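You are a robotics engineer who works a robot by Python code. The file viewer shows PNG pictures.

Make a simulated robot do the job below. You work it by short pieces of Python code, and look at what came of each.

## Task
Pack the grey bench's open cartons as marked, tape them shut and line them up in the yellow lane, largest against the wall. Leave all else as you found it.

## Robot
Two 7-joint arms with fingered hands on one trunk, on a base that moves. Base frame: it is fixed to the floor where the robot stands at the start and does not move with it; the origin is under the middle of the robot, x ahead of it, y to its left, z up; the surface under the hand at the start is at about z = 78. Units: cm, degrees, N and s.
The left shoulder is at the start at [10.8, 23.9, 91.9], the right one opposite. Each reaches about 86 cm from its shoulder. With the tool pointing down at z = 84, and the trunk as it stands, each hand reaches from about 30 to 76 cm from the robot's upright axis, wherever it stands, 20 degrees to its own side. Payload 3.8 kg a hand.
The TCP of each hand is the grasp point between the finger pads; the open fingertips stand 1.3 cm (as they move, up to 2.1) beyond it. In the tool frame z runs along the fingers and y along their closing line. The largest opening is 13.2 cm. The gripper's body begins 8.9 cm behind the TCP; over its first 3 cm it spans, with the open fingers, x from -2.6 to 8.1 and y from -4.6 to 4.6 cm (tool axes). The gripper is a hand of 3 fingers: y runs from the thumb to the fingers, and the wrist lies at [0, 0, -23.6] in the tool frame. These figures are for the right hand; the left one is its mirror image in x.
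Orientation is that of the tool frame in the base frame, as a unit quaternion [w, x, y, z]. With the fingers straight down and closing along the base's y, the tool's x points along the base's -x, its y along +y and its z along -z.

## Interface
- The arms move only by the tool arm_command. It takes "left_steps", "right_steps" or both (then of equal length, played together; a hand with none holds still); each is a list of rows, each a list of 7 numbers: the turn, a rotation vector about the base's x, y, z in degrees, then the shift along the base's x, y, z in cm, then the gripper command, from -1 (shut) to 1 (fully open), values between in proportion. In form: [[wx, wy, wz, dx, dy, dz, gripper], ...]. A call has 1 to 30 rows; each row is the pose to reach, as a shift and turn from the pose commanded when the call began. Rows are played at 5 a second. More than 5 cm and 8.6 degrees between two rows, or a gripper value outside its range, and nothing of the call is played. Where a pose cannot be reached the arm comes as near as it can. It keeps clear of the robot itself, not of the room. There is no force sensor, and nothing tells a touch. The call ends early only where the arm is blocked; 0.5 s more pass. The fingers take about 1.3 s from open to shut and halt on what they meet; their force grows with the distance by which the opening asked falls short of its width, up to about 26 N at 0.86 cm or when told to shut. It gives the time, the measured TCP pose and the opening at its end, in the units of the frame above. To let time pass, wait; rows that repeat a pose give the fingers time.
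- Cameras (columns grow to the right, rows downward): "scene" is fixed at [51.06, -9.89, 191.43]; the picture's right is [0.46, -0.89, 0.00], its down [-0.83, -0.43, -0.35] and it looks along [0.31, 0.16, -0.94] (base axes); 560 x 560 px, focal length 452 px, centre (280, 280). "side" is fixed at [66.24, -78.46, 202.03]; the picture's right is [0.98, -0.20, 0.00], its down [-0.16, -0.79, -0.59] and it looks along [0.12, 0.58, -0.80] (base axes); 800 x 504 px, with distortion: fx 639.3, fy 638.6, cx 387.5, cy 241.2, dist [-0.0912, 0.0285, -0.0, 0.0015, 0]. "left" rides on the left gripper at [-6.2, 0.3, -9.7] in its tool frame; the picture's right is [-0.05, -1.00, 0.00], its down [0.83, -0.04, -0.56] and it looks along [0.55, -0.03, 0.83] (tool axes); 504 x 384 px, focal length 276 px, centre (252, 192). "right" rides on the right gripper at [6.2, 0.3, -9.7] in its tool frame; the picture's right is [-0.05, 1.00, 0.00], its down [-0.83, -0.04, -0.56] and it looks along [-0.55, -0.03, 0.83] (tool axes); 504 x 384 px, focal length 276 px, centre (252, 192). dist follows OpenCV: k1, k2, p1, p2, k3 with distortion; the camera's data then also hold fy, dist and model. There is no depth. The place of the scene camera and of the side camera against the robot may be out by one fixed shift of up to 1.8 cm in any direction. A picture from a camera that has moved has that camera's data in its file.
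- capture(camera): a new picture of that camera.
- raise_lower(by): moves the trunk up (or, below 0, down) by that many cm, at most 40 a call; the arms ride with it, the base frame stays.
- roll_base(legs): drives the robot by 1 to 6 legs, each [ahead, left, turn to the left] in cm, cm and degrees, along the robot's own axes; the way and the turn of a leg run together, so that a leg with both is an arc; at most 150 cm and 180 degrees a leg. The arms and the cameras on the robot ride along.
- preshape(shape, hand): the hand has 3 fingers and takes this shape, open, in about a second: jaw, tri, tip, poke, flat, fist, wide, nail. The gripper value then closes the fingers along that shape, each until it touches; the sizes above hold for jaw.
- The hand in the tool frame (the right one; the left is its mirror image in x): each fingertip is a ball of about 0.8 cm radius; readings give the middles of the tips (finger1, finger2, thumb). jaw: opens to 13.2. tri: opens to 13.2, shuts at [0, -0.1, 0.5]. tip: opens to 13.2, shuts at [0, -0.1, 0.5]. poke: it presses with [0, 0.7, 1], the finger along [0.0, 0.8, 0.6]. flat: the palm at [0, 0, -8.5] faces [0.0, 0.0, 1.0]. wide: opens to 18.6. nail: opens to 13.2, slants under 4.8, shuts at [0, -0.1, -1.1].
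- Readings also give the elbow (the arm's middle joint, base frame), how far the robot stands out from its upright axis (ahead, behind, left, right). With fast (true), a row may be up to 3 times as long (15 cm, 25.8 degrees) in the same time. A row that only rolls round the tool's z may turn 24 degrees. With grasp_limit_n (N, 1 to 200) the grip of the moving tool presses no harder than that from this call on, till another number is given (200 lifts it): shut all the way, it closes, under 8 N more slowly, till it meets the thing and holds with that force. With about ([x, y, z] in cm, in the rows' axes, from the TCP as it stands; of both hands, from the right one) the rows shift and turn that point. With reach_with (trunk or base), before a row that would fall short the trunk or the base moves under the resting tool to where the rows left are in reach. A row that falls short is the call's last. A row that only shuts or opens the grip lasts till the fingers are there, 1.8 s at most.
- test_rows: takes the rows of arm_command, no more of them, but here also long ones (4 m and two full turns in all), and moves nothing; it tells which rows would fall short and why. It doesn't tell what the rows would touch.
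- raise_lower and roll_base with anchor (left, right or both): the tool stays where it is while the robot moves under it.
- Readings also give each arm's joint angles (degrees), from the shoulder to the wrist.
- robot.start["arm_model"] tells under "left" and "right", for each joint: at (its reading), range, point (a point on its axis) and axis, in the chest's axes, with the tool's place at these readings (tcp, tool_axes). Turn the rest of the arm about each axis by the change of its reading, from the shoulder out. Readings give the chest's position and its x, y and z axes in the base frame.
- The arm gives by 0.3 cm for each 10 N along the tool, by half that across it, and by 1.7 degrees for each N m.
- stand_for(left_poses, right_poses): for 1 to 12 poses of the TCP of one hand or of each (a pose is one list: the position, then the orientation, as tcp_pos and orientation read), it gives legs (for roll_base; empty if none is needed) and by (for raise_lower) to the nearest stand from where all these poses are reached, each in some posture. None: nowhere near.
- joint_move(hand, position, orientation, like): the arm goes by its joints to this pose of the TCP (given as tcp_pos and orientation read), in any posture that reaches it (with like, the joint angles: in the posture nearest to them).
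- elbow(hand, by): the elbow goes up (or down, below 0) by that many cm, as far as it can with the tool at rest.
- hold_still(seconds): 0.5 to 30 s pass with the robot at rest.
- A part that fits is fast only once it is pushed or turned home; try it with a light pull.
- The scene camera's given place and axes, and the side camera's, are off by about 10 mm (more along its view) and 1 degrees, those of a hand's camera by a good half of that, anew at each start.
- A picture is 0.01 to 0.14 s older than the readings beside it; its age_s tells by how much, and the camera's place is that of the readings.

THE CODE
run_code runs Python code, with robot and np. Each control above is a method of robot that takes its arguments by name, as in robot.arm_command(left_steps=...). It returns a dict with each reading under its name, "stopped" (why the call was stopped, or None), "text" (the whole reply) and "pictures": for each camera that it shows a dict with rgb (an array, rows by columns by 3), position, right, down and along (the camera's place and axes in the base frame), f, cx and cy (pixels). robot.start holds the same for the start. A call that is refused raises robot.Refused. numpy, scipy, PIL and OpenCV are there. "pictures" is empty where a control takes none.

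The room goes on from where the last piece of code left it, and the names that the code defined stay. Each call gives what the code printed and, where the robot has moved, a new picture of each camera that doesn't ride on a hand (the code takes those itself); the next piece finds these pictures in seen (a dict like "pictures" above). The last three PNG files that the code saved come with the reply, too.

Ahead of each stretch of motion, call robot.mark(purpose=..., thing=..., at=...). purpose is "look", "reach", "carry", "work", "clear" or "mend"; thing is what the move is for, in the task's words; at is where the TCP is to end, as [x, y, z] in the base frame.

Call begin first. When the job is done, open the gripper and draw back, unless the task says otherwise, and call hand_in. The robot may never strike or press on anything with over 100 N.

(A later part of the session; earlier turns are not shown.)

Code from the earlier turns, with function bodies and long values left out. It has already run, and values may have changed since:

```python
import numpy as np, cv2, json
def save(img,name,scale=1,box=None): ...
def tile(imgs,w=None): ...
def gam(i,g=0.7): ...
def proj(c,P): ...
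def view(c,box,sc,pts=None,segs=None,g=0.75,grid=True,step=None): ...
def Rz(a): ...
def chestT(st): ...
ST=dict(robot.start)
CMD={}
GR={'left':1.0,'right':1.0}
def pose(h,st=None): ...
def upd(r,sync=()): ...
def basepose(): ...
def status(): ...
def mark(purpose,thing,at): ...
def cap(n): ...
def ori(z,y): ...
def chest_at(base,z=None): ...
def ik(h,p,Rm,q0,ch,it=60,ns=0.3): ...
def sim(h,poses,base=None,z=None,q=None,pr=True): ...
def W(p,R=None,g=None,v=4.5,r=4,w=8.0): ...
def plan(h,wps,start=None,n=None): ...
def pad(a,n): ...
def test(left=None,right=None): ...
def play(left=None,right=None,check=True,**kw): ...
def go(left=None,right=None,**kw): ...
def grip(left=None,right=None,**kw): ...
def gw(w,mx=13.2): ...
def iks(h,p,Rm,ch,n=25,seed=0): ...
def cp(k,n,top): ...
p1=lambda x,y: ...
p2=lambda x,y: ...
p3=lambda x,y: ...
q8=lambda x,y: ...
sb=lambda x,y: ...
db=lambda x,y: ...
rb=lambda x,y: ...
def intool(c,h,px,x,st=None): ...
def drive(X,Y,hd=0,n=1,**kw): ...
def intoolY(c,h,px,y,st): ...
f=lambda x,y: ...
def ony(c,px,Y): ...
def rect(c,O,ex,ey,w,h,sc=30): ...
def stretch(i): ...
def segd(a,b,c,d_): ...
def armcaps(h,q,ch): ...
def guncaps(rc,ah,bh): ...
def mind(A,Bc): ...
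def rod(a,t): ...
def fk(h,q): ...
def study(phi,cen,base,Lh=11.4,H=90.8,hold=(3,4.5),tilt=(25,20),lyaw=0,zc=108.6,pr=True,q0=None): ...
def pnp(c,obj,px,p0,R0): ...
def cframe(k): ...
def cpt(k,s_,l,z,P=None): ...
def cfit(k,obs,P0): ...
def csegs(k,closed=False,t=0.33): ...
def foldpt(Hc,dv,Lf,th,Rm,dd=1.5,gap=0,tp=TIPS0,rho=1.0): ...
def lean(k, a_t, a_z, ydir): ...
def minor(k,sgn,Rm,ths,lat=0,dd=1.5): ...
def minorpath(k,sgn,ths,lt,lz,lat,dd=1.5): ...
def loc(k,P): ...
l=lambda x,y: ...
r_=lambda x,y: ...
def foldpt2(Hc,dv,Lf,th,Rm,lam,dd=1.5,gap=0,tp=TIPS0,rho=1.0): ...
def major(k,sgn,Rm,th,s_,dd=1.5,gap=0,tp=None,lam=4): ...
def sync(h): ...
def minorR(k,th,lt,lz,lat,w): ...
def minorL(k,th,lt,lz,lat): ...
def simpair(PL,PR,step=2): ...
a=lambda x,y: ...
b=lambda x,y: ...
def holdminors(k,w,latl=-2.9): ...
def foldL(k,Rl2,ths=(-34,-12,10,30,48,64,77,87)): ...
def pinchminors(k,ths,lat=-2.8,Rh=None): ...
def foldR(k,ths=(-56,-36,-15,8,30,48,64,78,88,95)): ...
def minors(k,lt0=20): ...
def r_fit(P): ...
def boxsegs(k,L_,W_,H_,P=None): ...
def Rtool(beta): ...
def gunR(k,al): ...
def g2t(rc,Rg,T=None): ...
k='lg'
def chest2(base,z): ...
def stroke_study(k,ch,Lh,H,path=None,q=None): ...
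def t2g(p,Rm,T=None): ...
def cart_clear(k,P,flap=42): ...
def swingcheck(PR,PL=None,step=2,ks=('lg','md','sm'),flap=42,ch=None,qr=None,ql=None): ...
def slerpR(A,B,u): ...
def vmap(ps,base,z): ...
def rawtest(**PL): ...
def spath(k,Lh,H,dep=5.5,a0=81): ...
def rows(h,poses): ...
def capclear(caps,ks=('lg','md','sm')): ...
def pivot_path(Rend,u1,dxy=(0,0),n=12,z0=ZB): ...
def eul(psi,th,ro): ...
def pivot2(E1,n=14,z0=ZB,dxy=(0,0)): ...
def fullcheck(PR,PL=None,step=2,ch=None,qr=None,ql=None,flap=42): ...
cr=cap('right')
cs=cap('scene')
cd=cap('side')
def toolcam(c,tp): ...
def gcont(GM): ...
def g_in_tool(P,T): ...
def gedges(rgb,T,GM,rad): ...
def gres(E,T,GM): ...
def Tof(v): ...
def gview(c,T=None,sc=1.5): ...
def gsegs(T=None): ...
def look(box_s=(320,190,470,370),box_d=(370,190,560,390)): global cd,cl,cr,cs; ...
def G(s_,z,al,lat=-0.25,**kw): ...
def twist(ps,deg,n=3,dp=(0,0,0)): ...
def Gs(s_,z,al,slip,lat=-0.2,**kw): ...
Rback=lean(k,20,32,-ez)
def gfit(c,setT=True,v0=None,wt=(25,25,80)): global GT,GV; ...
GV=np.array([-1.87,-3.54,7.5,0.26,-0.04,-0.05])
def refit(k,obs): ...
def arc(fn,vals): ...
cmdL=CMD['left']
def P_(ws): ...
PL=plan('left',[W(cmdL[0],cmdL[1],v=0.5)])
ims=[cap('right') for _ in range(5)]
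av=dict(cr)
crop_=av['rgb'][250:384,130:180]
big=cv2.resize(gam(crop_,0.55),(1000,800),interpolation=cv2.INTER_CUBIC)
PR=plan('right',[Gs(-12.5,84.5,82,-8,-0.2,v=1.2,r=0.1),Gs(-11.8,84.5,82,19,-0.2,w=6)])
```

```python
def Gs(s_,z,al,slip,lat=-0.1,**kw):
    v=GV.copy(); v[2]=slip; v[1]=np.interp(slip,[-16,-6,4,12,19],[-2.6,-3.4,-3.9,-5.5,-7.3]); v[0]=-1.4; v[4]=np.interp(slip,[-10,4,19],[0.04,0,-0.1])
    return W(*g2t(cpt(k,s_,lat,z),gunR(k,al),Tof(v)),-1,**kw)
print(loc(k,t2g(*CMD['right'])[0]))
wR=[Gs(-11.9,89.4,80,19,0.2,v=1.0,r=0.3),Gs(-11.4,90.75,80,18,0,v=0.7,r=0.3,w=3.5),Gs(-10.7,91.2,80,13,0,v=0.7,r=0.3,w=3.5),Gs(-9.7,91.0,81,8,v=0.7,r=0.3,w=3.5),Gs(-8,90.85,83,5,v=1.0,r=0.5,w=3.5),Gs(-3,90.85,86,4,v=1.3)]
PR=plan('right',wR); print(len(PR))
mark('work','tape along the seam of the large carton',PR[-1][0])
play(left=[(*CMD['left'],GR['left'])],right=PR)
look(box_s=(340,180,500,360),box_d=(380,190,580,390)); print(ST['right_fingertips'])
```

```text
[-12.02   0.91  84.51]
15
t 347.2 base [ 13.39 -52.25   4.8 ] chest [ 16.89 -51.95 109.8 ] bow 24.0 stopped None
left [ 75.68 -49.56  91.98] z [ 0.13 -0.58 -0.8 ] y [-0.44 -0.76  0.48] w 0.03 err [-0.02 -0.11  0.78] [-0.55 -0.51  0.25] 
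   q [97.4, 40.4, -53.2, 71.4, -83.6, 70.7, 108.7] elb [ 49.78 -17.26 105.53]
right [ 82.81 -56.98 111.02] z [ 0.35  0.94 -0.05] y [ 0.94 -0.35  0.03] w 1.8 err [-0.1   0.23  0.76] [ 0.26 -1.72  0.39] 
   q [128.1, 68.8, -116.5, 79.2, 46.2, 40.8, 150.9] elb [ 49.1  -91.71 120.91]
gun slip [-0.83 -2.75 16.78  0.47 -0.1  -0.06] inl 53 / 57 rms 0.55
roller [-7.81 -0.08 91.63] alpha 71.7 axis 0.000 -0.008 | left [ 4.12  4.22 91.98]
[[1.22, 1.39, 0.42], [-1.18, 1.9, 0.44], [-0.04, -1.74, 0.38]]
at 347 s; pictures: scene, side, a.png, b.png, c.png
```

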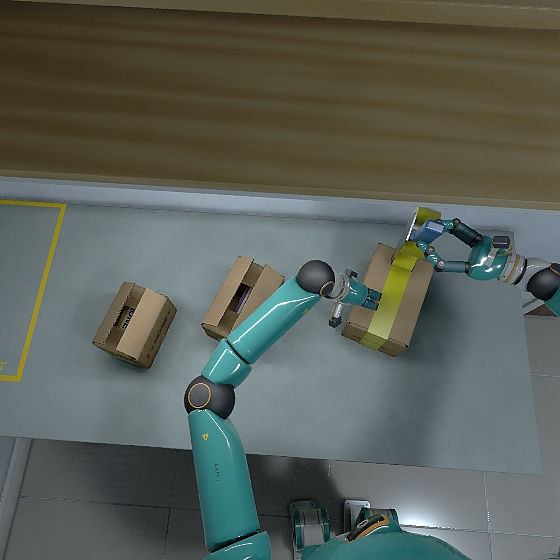

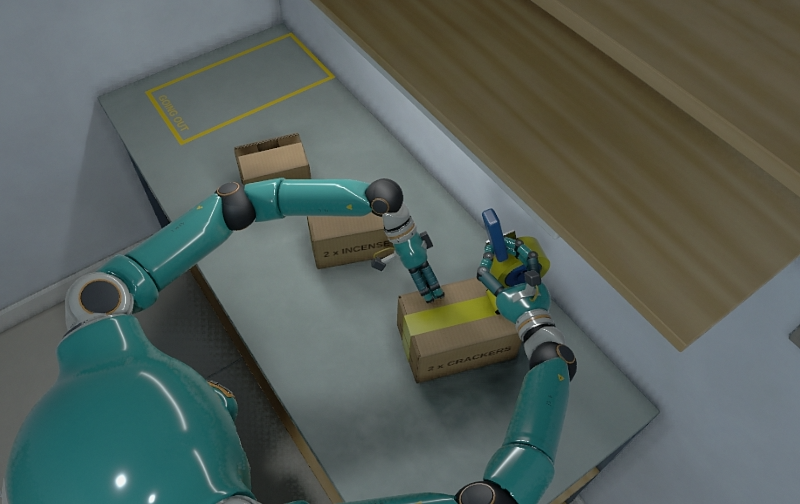

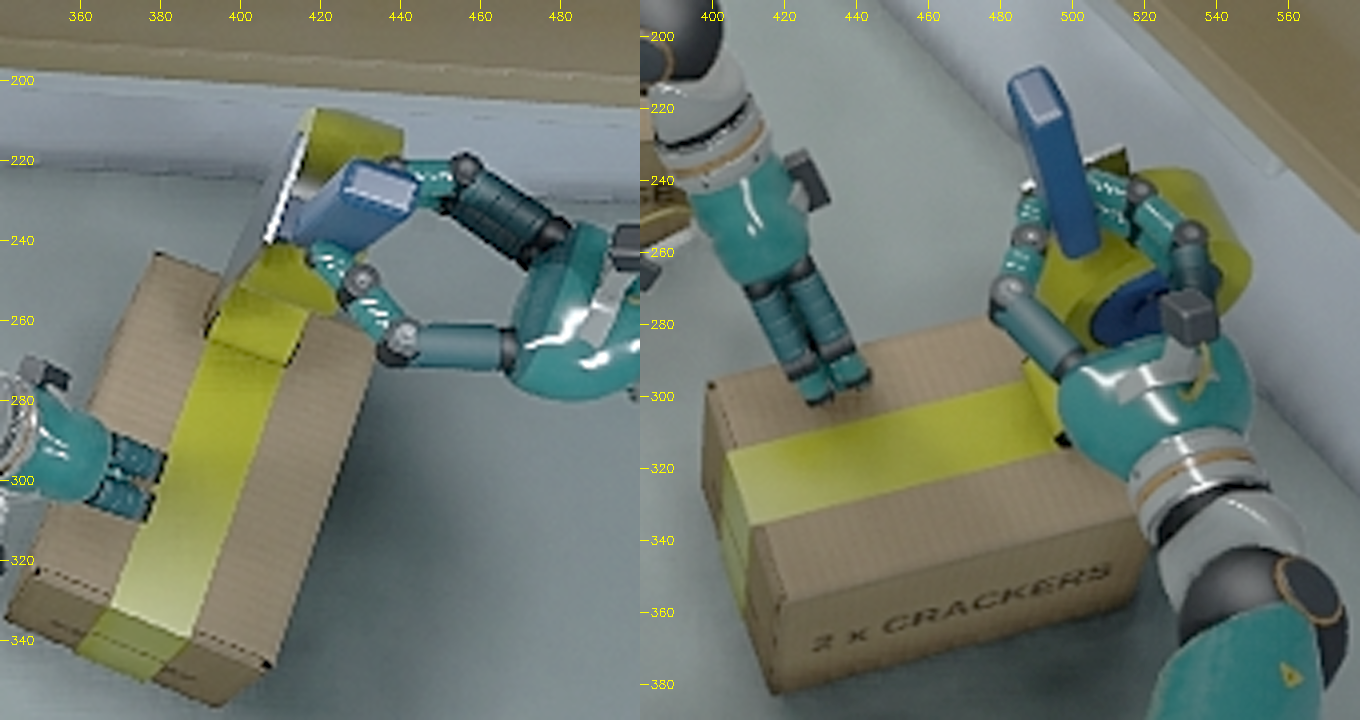

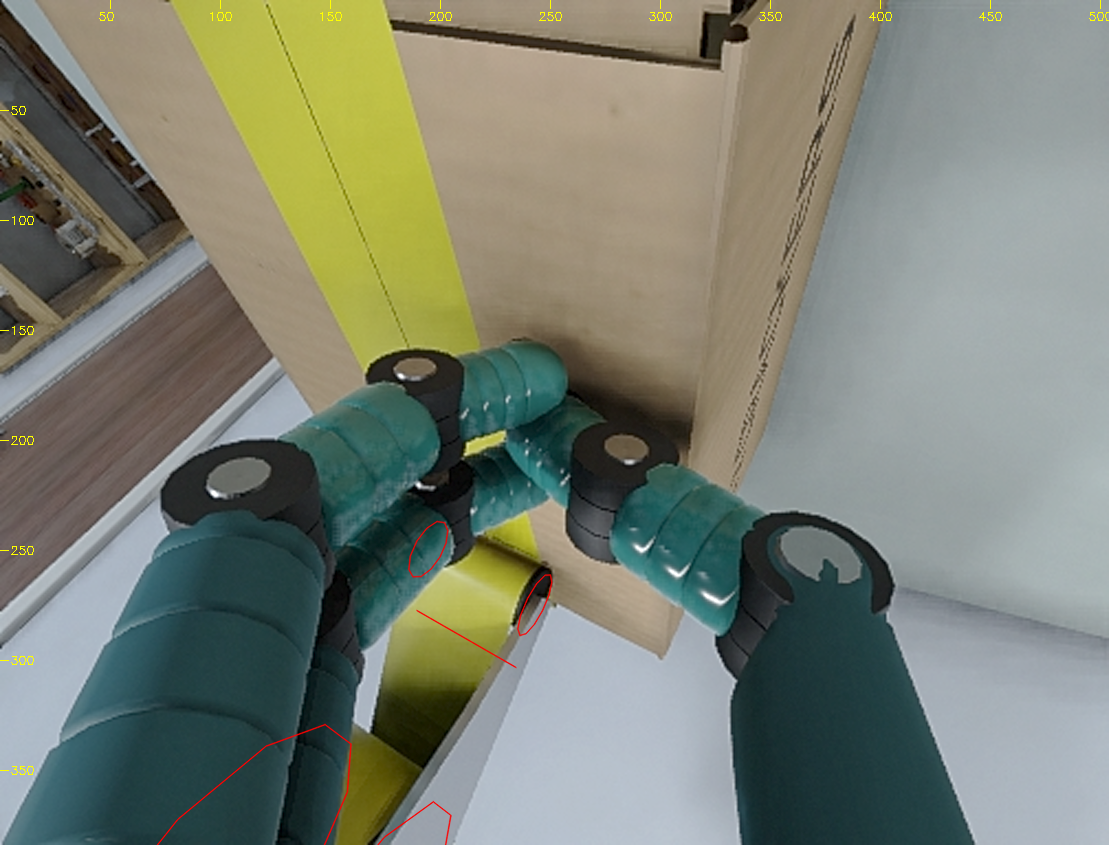

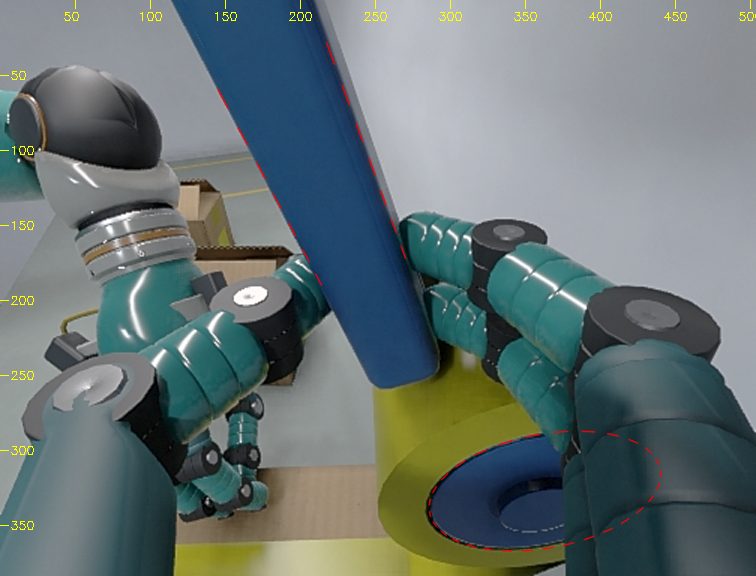

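```python
def Gs(s_,z,al,slip,lat=-0.1,beta=None,**kw):
    v=GV.copy(); v[2]=slip; v[0]=-1.3; v[4]=np.interp(slip,[-10,4,19],[0.04,0,-0.1])
    v[1]=beta if beta is not None else GV[1]
    return W(*g2t(cpt(k,s_,lat,z),gunR(k,al),Tof(v)),-1,**kw)
PR=plan('right',[Gs(-5.5,91.5,63,12,v=1.5,w=4)])
mark('work','tape along the seam of the large carton',PR[-1][0])
play(left=[(*CMD['left'],GR['left'])],right=PR)
status(); gfit(cap('right')); print(loc(k,t2g(*pose('right'))[0]))
cmdR=CMD['right']
mark('clear','lid of the large carton',CMD['left'][0]+[0,0,6])
r=robot.raise_lower(by=6.3,anchor='right'); upd(r,('left','right'))
look(box_s=(340,180,500,360),box_d=(380,190,580,390)); print(ST['right_fingertips'],cmdR[0])
```

```text
t 348.5 base [ 13.38 -52.26   4.8 ] chest [ 16.91 -51.95 109.81] bow 24.0 stopped None
left [ 75.68 -49.56  91.98] z [ 0.13 -0.58 -0.8 ] y [-0.44 -0.76  0.48] w 0.03 err [-0.02 -0.11  0.78] [-0.55 -0.51  0.25] 
   q [97.4, 40.4, -53.2, 71.5, -83.6, 70.7, 108.7] elb [ 49.88 -17.23 105.79]
right [ 77.73 -55.33 110.29] z [ 0.36  0.93 -0.04] y [ 0.9  -0.34  0.26] w 1.8 err [-0.15  0.11  0.02] [-0.26 -0.3   0.01] 
   q [123.6, 75.9, -107.2, 95.7, 49.4, 29.4, 127.4] elb [ 46.83 -95.34 119.91]
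gun slip [-0.48 -2.82 13.3   0.54 -0.09 -0.05] inl 57 / 60 rms 0.48
[-5.94 -0.06 91.65]
t 350.2 base [ 13.38 -52.26   4.8 ] chest [ 13.36 -52.32 116.75] bow 12.2 stopped None
left [ 75.62 -49.37  96.8 ] z [ 0.12 -0.57 -0.82] y [-0.44 -0.76  0.47] w 0.03 err [0. 0. 0.] [0. 0. 0.] 
   q [90.3, 32.1, -60.0, 56.0, -77.0, 68.7, 98.1] elb [ 47.32 -20.89 114.11]
right [ 77.74 -55.33 110.22] z [ 0.36  0.93 -0.03] y [ 0.9  -0.34  0.27] w 1.8 err [0. 0. 0.] [0. 0. 0.] 
   q [103.4, 63.3, -108.1, 83.5, 54.0, 37.7, 120.4] elb [ 46.76 -92.23 123.84]
gun slip [-0.77 -2.71 13.72  0.58 -0.08 -0.05] inl 59 / 59 rms 0.40
roller [-6.13 -0.05 91.6 ] alpha 60.8 axis -0.004 0.001 | left [ 4.24  4.38 96.8 ]
[[1.22, 1.39, 0.42], [-1.18, 1.9, 0.44], [-0.04, -1.74, 0.38]] [ 77.88 -55.44 110.27]
at 350 s; pictures: scene, side, a.png, b.png, c.png
```

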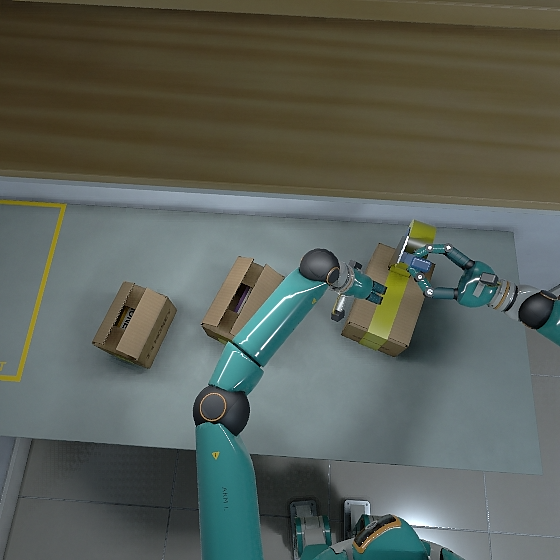

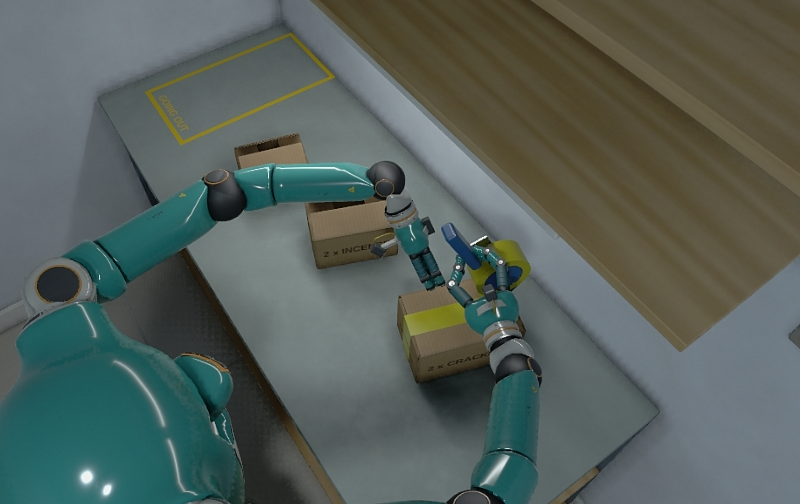

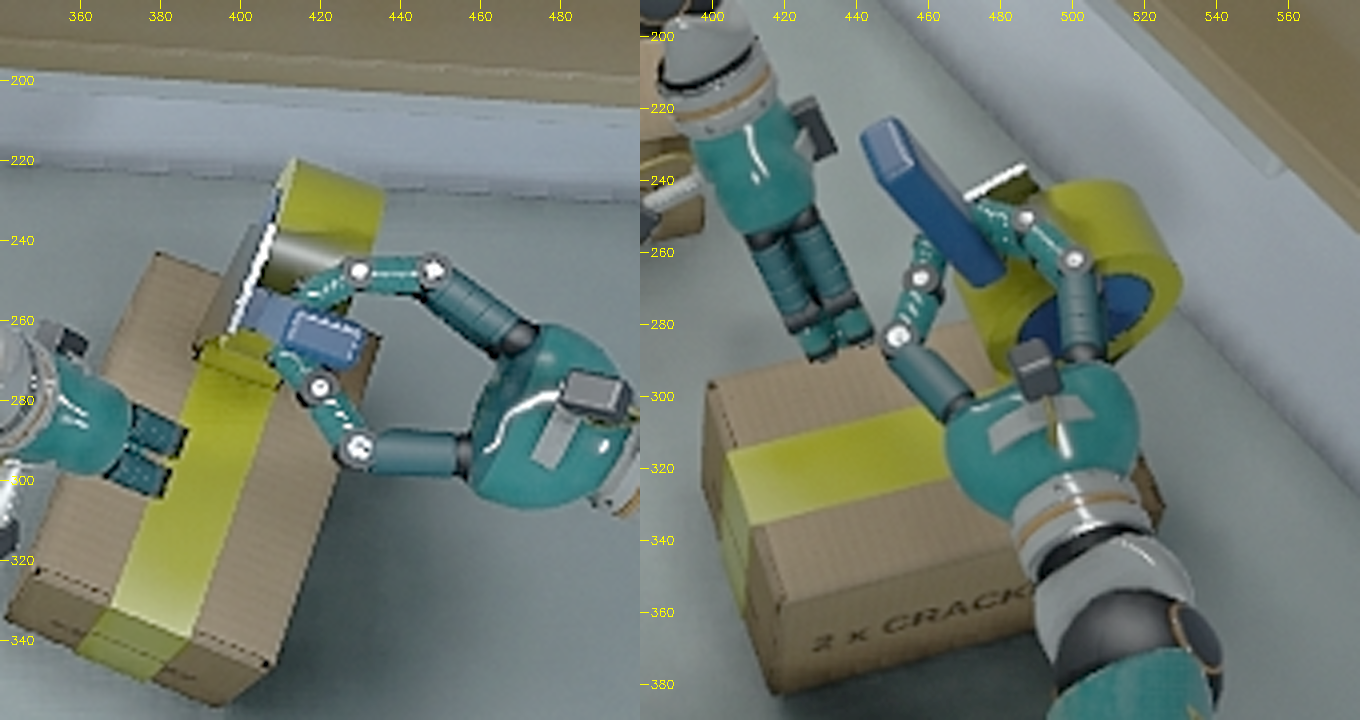

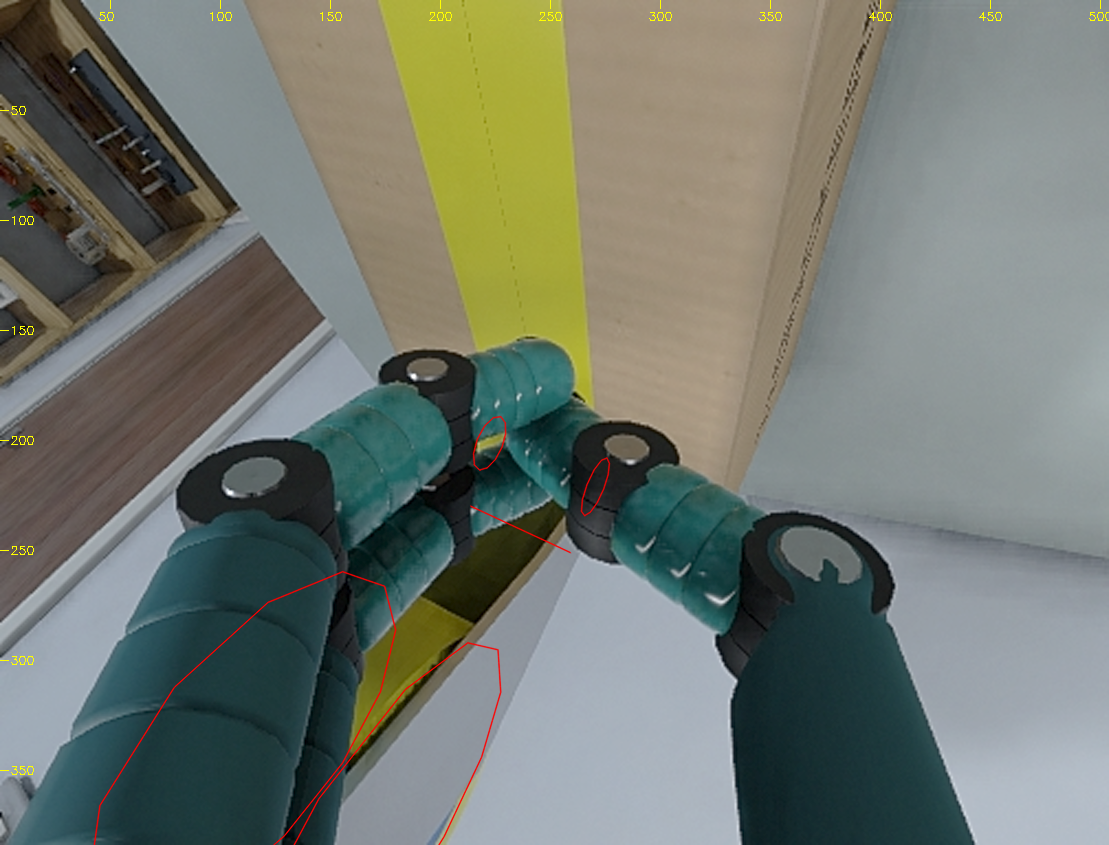

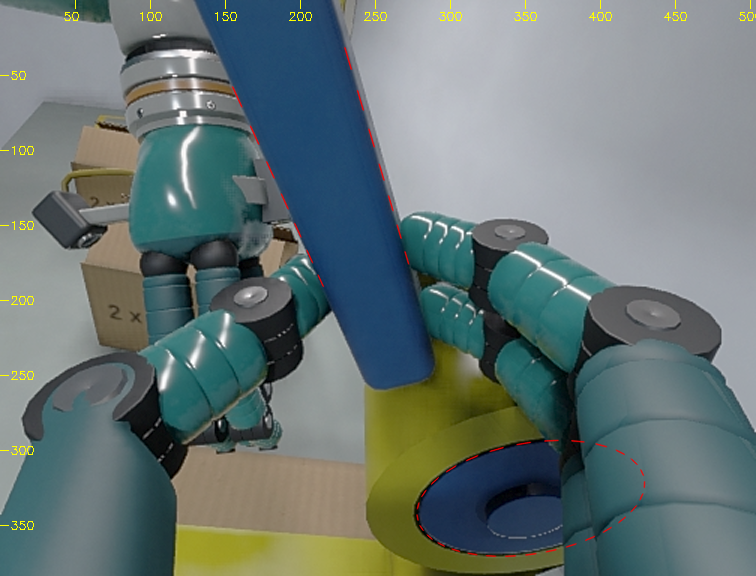

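```python
wR=[Gs(-3,91.55,60,16,v=1.2,r=0.5),Gs(6,91.55,57,16,v=1.8,r=1),Gs(10.8,91.5,48,16,v=1.6,r=0.3,w=6),Gs(13.4,91,36,13,v=1.5,r=0.8,w=6),Gs(13.3,88.5,25,11,v=1.5,r=0.4,w=6)]
PR=[(*CMD['right'],-1)]*1+plan('right',wR)
PL=plan('left',[W(cpt(k,4.1,10.5,96.5),Rback,v=2.5)])
PL=pad(PL,len(PR)-5)+plan('left',[W(cpt(k,4.1,5.0,94.0),v=2.5,r=1.5),W(cpt(k,4.1,4.5,91.2),v=1.2)],start=PL[-1])
PR=pad(PR,len(PL)-1)+plan('right',[Gs(12.15,88.5,25,10,v=1.0,r=0.1),Gs(12.0,88.8,23,-16,w=7)],start=PR[-1])
print(len(PL),len(PR)); fullcheck(PR,PL,flap=0,step=3)
mark('work','tape along the seam and down the near end of the large carton',PR[-1][0])
play(left=PL,right=PR)
look(box_s=(310,240,470,420),box_d=(300,230,500,430)); print(ST['right_fingertips'])
```

```text
25 31
0 [ 78. -55. 110.] rol [ 84. -57.  92.] tilt 90 gun-cart 0.0 top 120 arm 14.9 knuck L 5.4 knuck roll T 29.9 fore e 0.0 0.0 [ 102   64 -106   84   52   37  122]
3 [ 75. -54. 110.] rol [ 81. -56.  91.] tilt 90 gun-cart 0.0 top 120 arm 14.9 knuck L 5.7 knuck roll T 30.3 fore e 0.0 0.0 [  99   67 -101   92   54   31  117]
6 [ 70. -53. 110.] rol [ 76. -54.  91.] tilt 90 gun-cart 0.0 top 120 arm 14.7 knuck L 3.1 knuck roll T 29.1 fore e 0.0 0.0 [ 93  71 -92 105  61  22 104]
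9 [ 65. -51. 110.] rol [ 72. -53.  91.] tilt 90 gun-cart 0.0 top 119 arm 15.3 knuck L 2.2 knuck roll T 26.1 fore e 0.0 0.0 [ 81  72 -77 116  76  12  81]
12 [ 61. -50. 109.] rol [ 69. -52.  91.] tilt 90 gun-cart 0.0 top 118 arm 16.0 knuck L 3.2 knuck roll T 22.2 fore e 0.0 0.0 [ 78  72 -76 125 113  14  37]
15 [ 57. -48. 108.] rol [ 67. -51.  91.] tilt 90 gun-cart 0.0 top 116 arm 17.0 knuck L 5.1 knuck roll T 18.0 fore e 0.0 0.0 [ 86  71 -90 132 122  26  19]
18 [ 53. -47. 106.] rol [ 66. -51.  91.] tilt 90 gun-cart 0.7 top 113 arm 18.0 knuck L 7.3 knuck roll T 14.5 fore e 0.0 0.0 [ 88  67 -98 137 125  35   1]
21 [ 51. -46. 102.] rol [ 66. -51.  90.] tilt 90 gun-cart 0.5 top 108 arm 17.5 knuck L 4.8 cam roll T 13.0 cam e 0.0 0.0 [  84   63 -101  137  121   41  -12]
24 [ 51. -46. 100.] rol [ 67. -51.  89.] tilt 90 gun-cart 0.0 top 105 arm 16.9 knuck L 4.0 cam roll T 13.0 cam e 0.0 0.0 [  80   61 -101  135  118   41  -18]
27 [ 51. -46. 100.] rol [ 69. -52.  94.] tilt 90 gun-cart 1.6 top 106 arm 16.4 knuck L 1.4 knuck nose T 13.4 cam e 0.0 0.0 [  79   61 -101  134  116   41  -29]
30 [ 51. -46. 100.] rol [ 70. -52.  98.] tilt 90 gun-cart 6.6 top 109 arm 16.1 knuck L 0.3 knuck nose T 13.7 cam e 0.0 0.0 [  79   61 -101  133  115   41  -44]
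t 358.1 base [ 13.38 -52.26   4.8 ] chest [ 13.26 -52.25 116.7 ] bow 12.1 stopped None
left [ 76.06 -49.29  91.86] z [ 0.12 -0.58 -0.8 ] y [-0.43 -0.76  0.48] w 0.03 err [0.27 0.01 0.66] [-0.53 -0.13  0.25] 
   q [86.2, 30.0, -60.8, 53.2, -77.5, 64.7, 94.3] elb [ 46.56 -21.3  111.83]
right [ 50.88 -46.03  99.65] z [0.37 0.93 0.01] y [ 0.13 -0.06  0.99] w 1.76 err [-0.25  0.12 -0.04] [0.46 1.24 0.16] 
   q [89.2, 57.9, -113.4, 133.5, 114.3, 50.0, -37.6] elb [ 47.63 -92.11 116.4 ]
gun slip [ -2.07  -3.21 -11.39   0.59  -0.03  -0.05] inl 13 / 33 rms 1.01
roller [11.65  0.05 89.78] alpha 19.7 axis 0.014 -0.012 | left [ 3.85  4.6  91.86]
[[1.2, 1.8, 0.59], [-1.19, 1.28, 0.4], [0.03, -1.91, 0.46]]
at 358 s; pictures: scene, side, a.png, b.png, c.png
```

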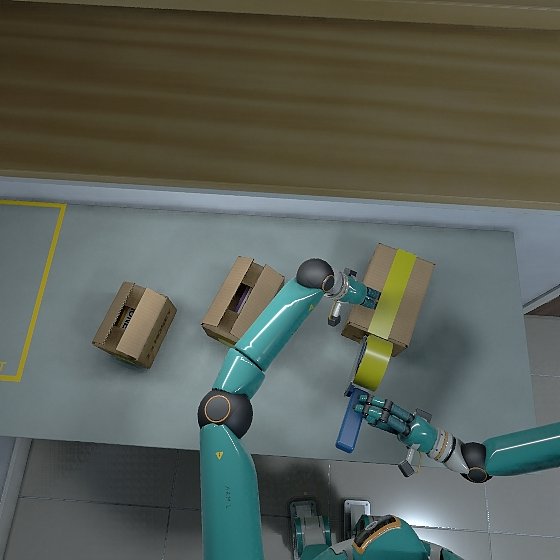

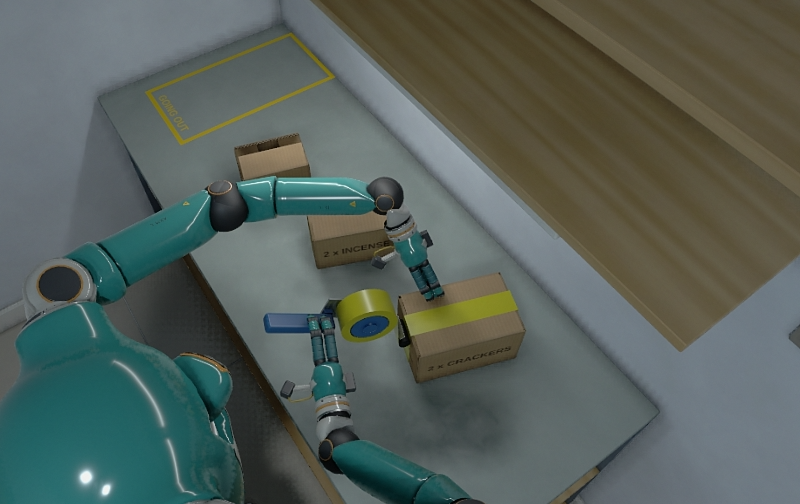

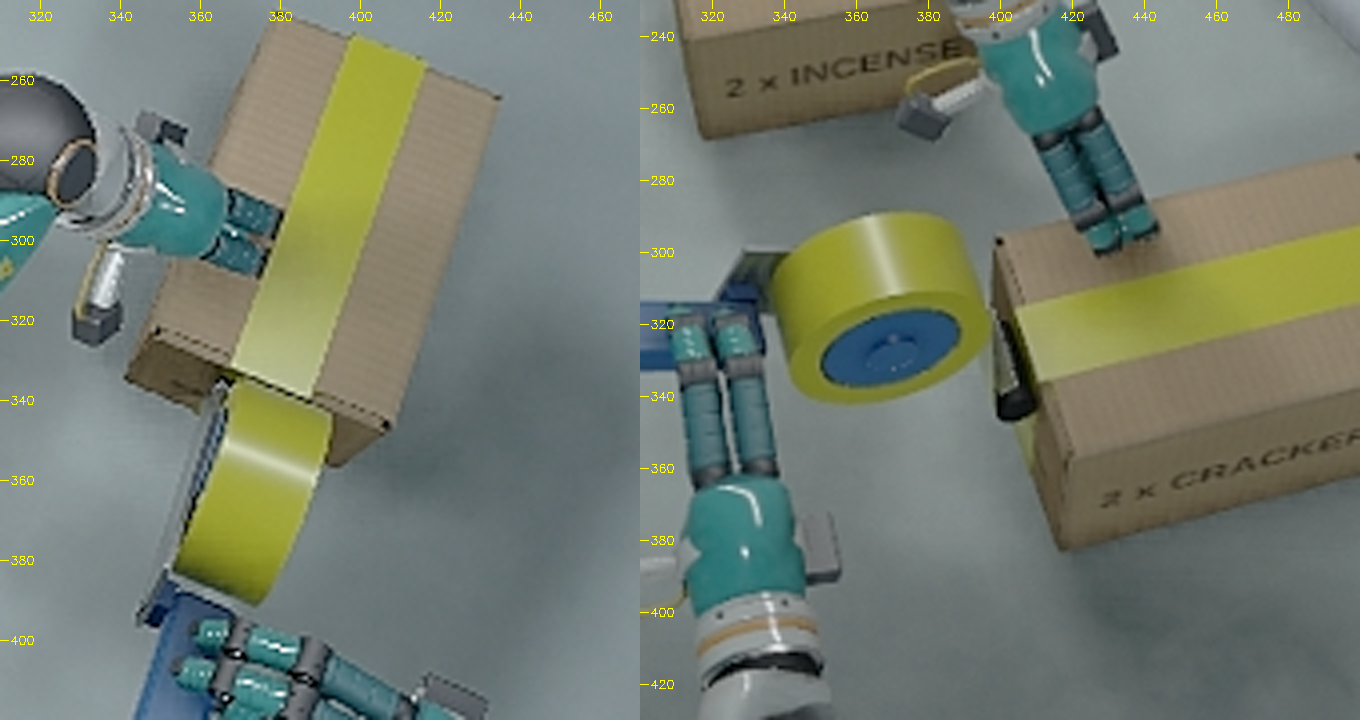

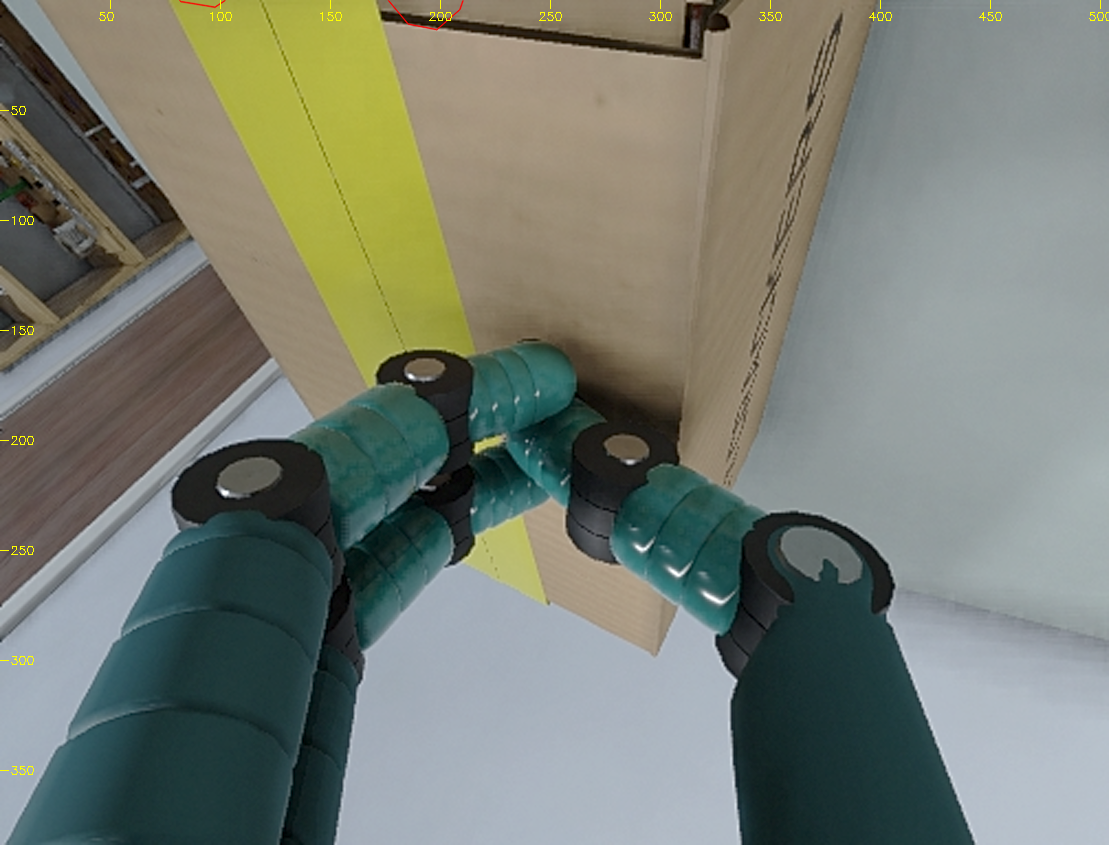

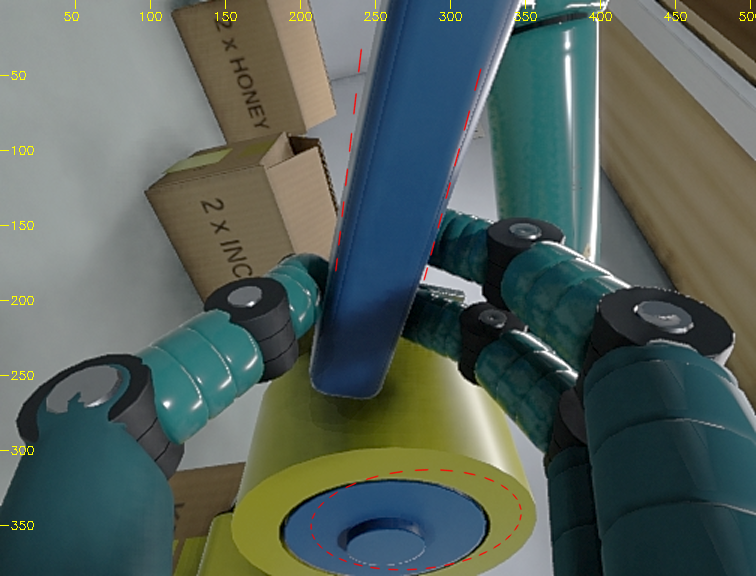

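```python
GV=np.array([-1.1,-2.6,-15.5,0.75,0.0,-0.05]); gfit(cr,wt=(6,15,80)); gfit(cr,wt=(6,15,80)); print(loc(k,t2g(*pose('right'))[0]), loc(k,t2g(*CMD['right'])[0]))
save(gview(cr),'a.png')
```

```text
gun slip [ -1.7   -2.84 -16.45   1.08   0.11  -0.05] inl 64 / 72 rms 0.56
gun slip [ -1.69  -2.89 -16.4    1.1    0.11  -0.06] inl 67 / 72 rms 0.48
[12.17  0.   87.99] [11.63 -0.07 88.41]
at 358 s; pictures: a.png
```

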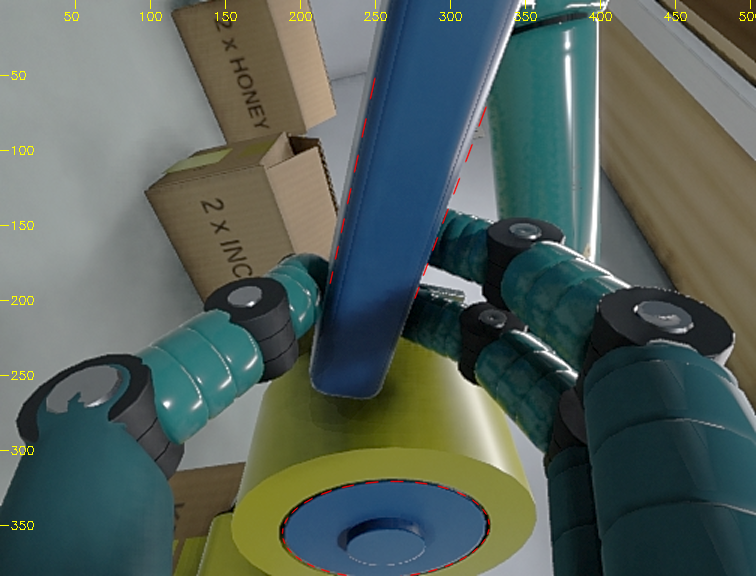

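```python
def Gs(s_,z,al,slip,lat=-0.1,beta=None,**kw):
    v=GV.copy(); v[2]=slip
    if beta is not None: v[1]=beta
    return W(*g2t(cpt(k,s_,lat,z),gunR(k,al),Tof(v)),-1,**kw)
def downcut(Lw,z0,zb,sl=-16.5):
    # Lw: commanded roller s on the near wall
    A=plan('right',[Gs(Lw,zb,24,sl,v=1.0)])
    A+=arc(Gs,[(Lw,zb-0.1,28,sl),(Lw+0.05,zb-0.2,34,sl+0.3),(Lw+0.1,zb-0.2,40,sl+0.8),(Lw+0.15,zb-0.2,46,sl+1.5),(Lw+0.25,zb-0.2,51,sl+2.5),(Lw+0.45,zb-0.2,55,sl+3.5),(Lw+0.65,zb-0.2,58,sl+4)])
    return A
PR=downcut(11.75,88.4,84.8)
mark('work','tape down the near end of the large carton, and cut',PR[-1][0])
play(left=[(*CMD['left'],GR['left'])],right=PR)
status(); gfit(cap('right'),wt=(6,15,80)); print(loc(k,t2g(*pose('right'))[0]))
PR=plan('right',[Gs(15.2,86.5,56,-10,v=1.5,w=5,r=1),Gs(15.2,94.5,60,-10,v=3,w=5)])
PL=plan('left',[W(cpt(k,5,10,99),v=2.5)])
mark('clear','tape gun from the large carton',PR[-1][0])
play(left=[(*CMD['left'],GR['left'])]*2+PL,right=PR)
look(box_s=(310,240,470,420),box_d=(300,230,500,430)); print(ST['right_fingertips'])
save(tile([view(cd,(350,270,440,370),7,g=0.6),gview(cr)]),'c.png')
```

```text
t 361.0 base [ 13.38 -52.26   4.8 ] chest [ 13.2  -52.27 116.75] bow 11.9 stopped None
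left [ 76.09 -49.3   91.87] z [ 0.13 -0.58 -0.81] y [-0.43 -0.76  0.48] w 0.03 err [ 0.29 -0.    0.67] [-0.47 -0.28  0.3 ] 
   q [86.1, 29.9, -60.8, 52.9, -77.5, 64.6, 94.2] elb [ 46.56 -21.3  111.83]
right [ 59.11 -48.67 103.52] z [ 0.38  0.93 -0.02] y [ 0.67 -0.26  0.7 ] w 1.8 err [-0.14  0.31  0.1 ] [ 0.13  0.37 -0.04] 
   q [91.0, 67.3, -103.4, 124.6, 106.7, 33.0, 19.0] elb [ 44.83 -95.75 119.34]
gun slip [ -3.03  -2.49 -14.11   1.1    0.09  -0.06] inl 73 / 76 rms 0.39
[13.29 -0.11 84.45]
t 363.6 base [ 13.38 -52.26   4.8 ] chest [ 13.29 -52.38 116.82] bow 12.1 stopped None
left [ 76.79 -43.79  98.96] z [ 0.12 -0.57 -0.81] y [-0.43 -0.76  0.48] w 0.03 err [ 0.04  0.03 -0.04] [-0.1  -0.06  0.26] 
   q [90.4, 36.9, -58.2, 53.4, -73.8, 72.8, 92.5] elb [ 46.49 -18.29 115.81]
right [ 57.19 -48.4  113.48] z [ 0.39  0.92 -0.01] y [ 0.71 -0.3   0.64] w 1.84 err [-0.01 -0.13 -0.08] [-0.01  0.32 -0.26] 
   q [104.3, 74.7, -101.3, 135.6, 127.8, 29.9, 13.9] elb [ 42.74 -96.95 125.65]
gun slip [ -2.35  -4.56 -10.6    1.13   0.1   -0.07] inl 87 / 88 rms 0.35
roller [15.44  0.48 94.32] alpha 60.8 axis 0.006 0.035 | left [ 4.97 10.04 98.96]
[[1.19, 1.68, 0.47], [-1.16, 1.18, 0.39], [-0.05, -1.84, 0.43]]
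at 364 s; pictures: scene, side, a.png, b.png, c.png
```

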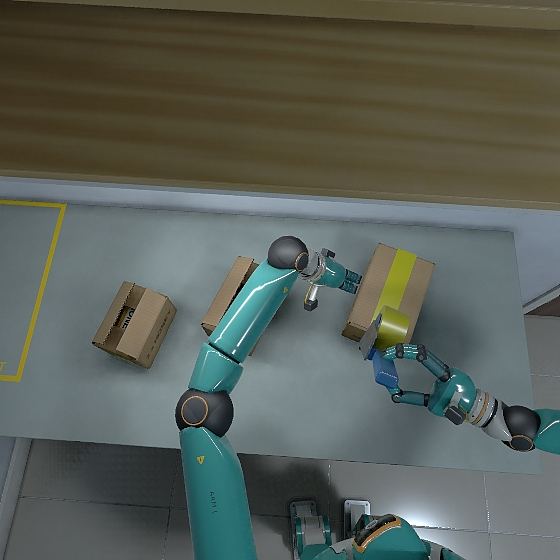

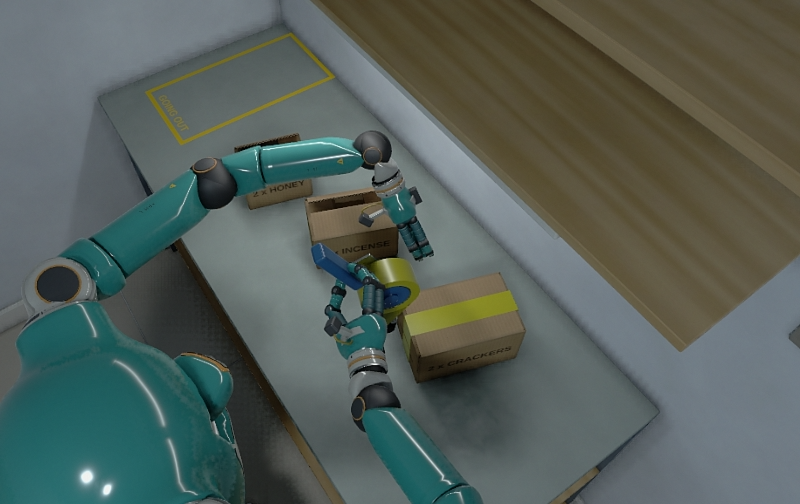

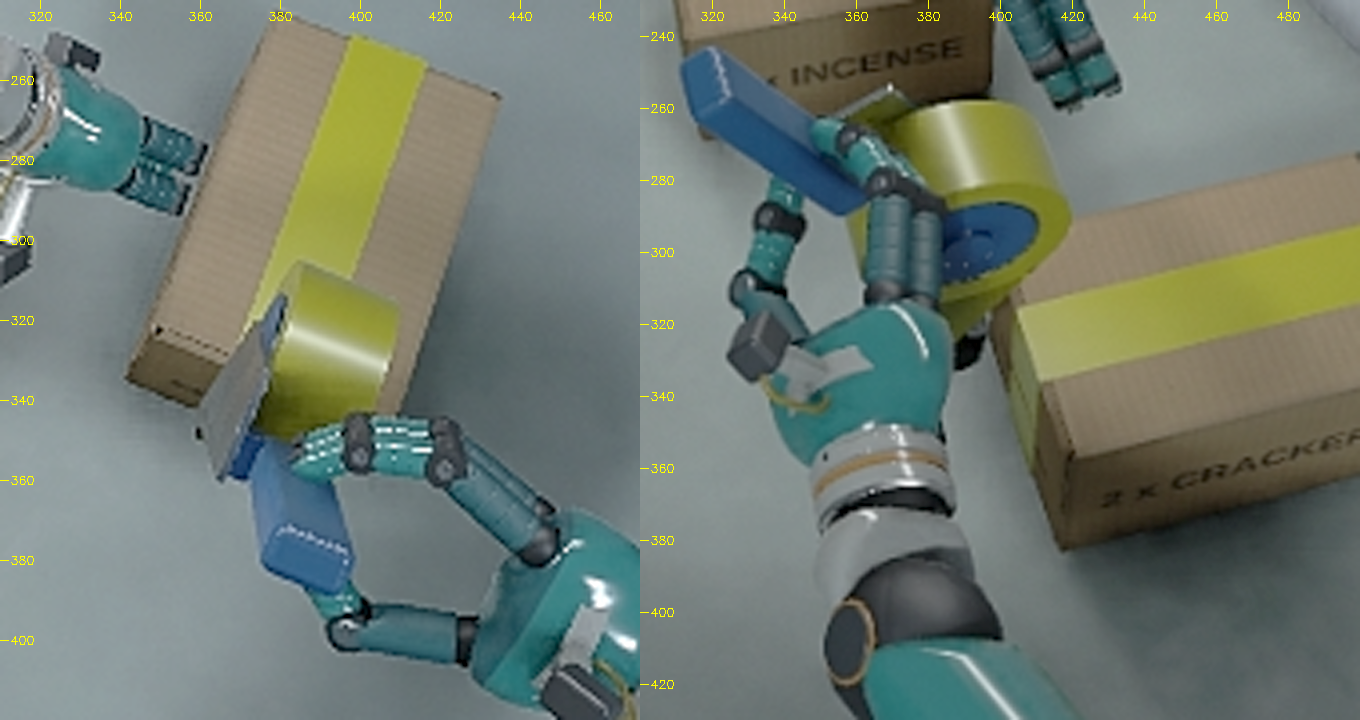

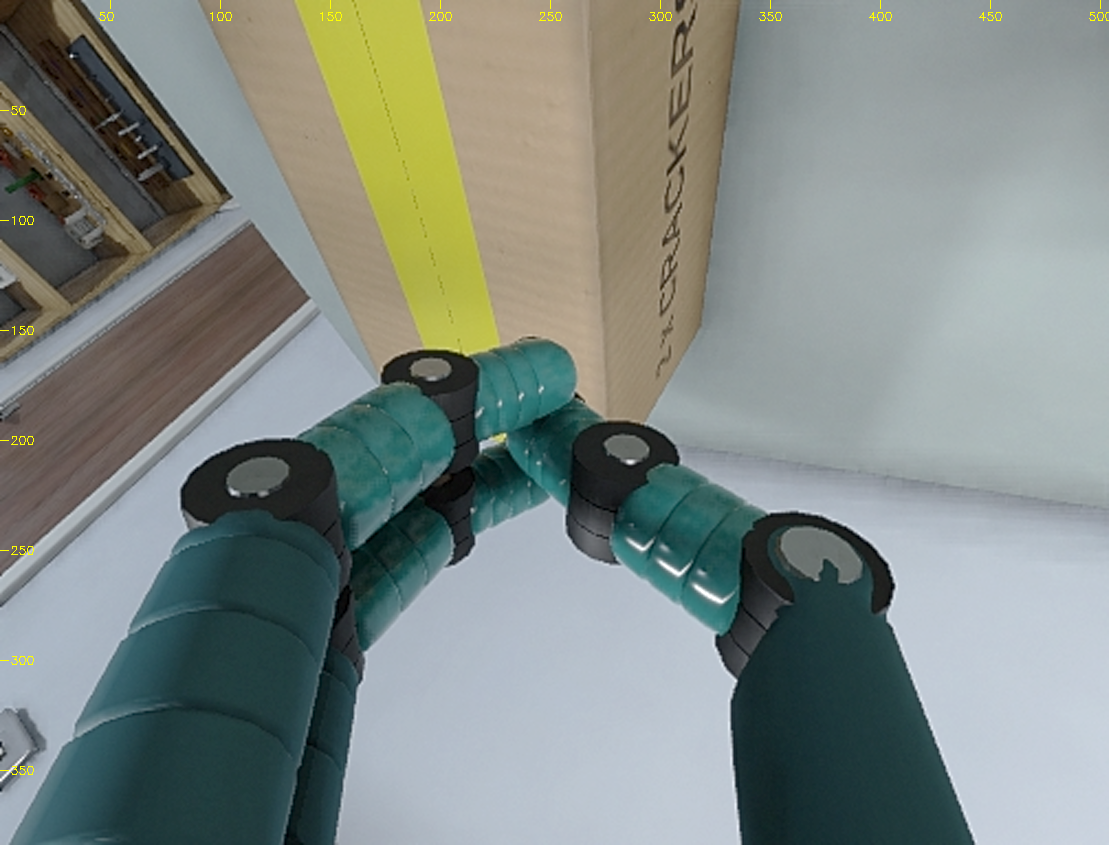

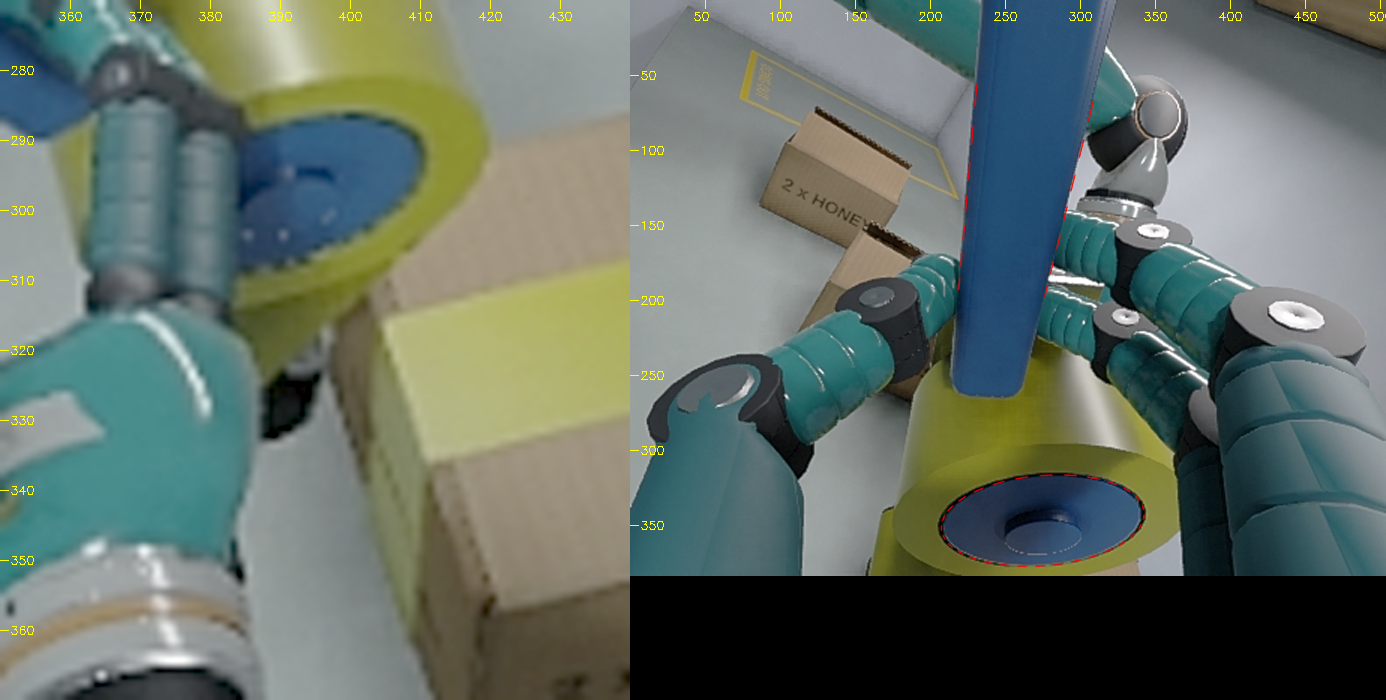

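```python
def strokeposes(Lh,Ht):
    zt=Ht+1.05
    return P_([Gs(-Lh-3.2,Ht+6,66,-9),Gs(-Lh-2.8,Ht-6,81,-9),Gs(-Lh-0.5,Ht-6,81,5),Gs(-Lh-0.5,Ht-6,81,20),Gs(-Lh-0.5,Ht-1.1,80,20),Gs(-Lh+2,zt,65,17),Gs(0,zt,58,16),Gs(Lh-0.5,zt,48,16),Gs(Lh+2,zt-0.5,36,13),Gs(Lh+2,Ht-2,25,11),Gs(Lh+0.4,Ht-2,23,-3),Gs(Lh+0.4,Ht-2,23,-16),Gs(Lh+0.4,Ht-5.7,24,-16),Gs(Lh+1,Ht-5.7,58,-12)])
def vmap2(ps,base):
    b=basepose(); A=Rz(b[2]-base[2]); return [(np.array([b[0],b[1],0])+A@(p[0]-np.array([base[0],base[1],0])),A@p[1],p[2]) for p in ps]
ch=chestT(ST); ST_left=CMD['left']
away=[(cpt('lg',8,25,103),CMD['left'][1],-1)]
for k,Lh_,Ht,stands in (('md',9.85,89.5,[(13.4,-17,4.8),(13.4,-13,4.8),(13.4,-21,4.8),(13.4,-15,0)]),('sm',8.35,89.5,[(8,9,4.8),(6,9,4.8),(8,12,4.8)])):
    S=strokeposes(Lh_,Ht)
    for bs in stands:
        V=vmap2(S,bs); q=np.array(ST['right_joint angles']); Q=[]
        prev=CMD['right']
        for p_ in V:
            for u in (0.33,0.66,1): q,e,el=ik('right',prev[0]*(1-u)+p_[0]*u,slerpR(prev[1],p_[1],u),q,ch,it=20)
            prev=p_; Q.append(np.r_[q,e])
        Q=np.array(Q); print(k,bs,'q4 %.0f..%.0f q5 max %.0f q7 max %.0f err %.1f'%(Q[:,3].min(),Q[:,3].max(),Q[:,4].max(),Q[:,6].max(),Q[:,7].max()),rawtest(right=V,left=away)[:160])
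k='md'
```

```text
md (13.4, -17, 4.8) q4 51..143 q5 max 133 q7 max 156 err 0.0 every row is in reach
md (13.4, -13, 4.8) q4 48..144 q5 max 126 q7 max 159 err 2.5 right hand would fall short: row 9 (row 9: joint 3, 4 at its end (1 is at the shoulder); short by 0.8 cm and 2.0 degrees; another posture of the arm reaches the
md (13.4, -21, 4.8) q4 52..139 q5 max 69 q7 max 154 err 0.0 every row is in reach
md (13.4, -15, 0) q4 37..140 q5 max 69 q7 max 161 err 0.0 every row is in reach
sm (8, 9, 4.8) q4 58..144 q5 max 128 q7 max 154 err 0.0 every row is in reach
sm (6, 9, 4.8) q4 48..140 q5 max 127 q7 max 158 err 0.0 every row is in reach
sm (8, 12, 4.8) q4 56..144 q5 max 119 q7 max 156 err 0.0 every row is in reach
at 364 s; pictures: scene, side
```

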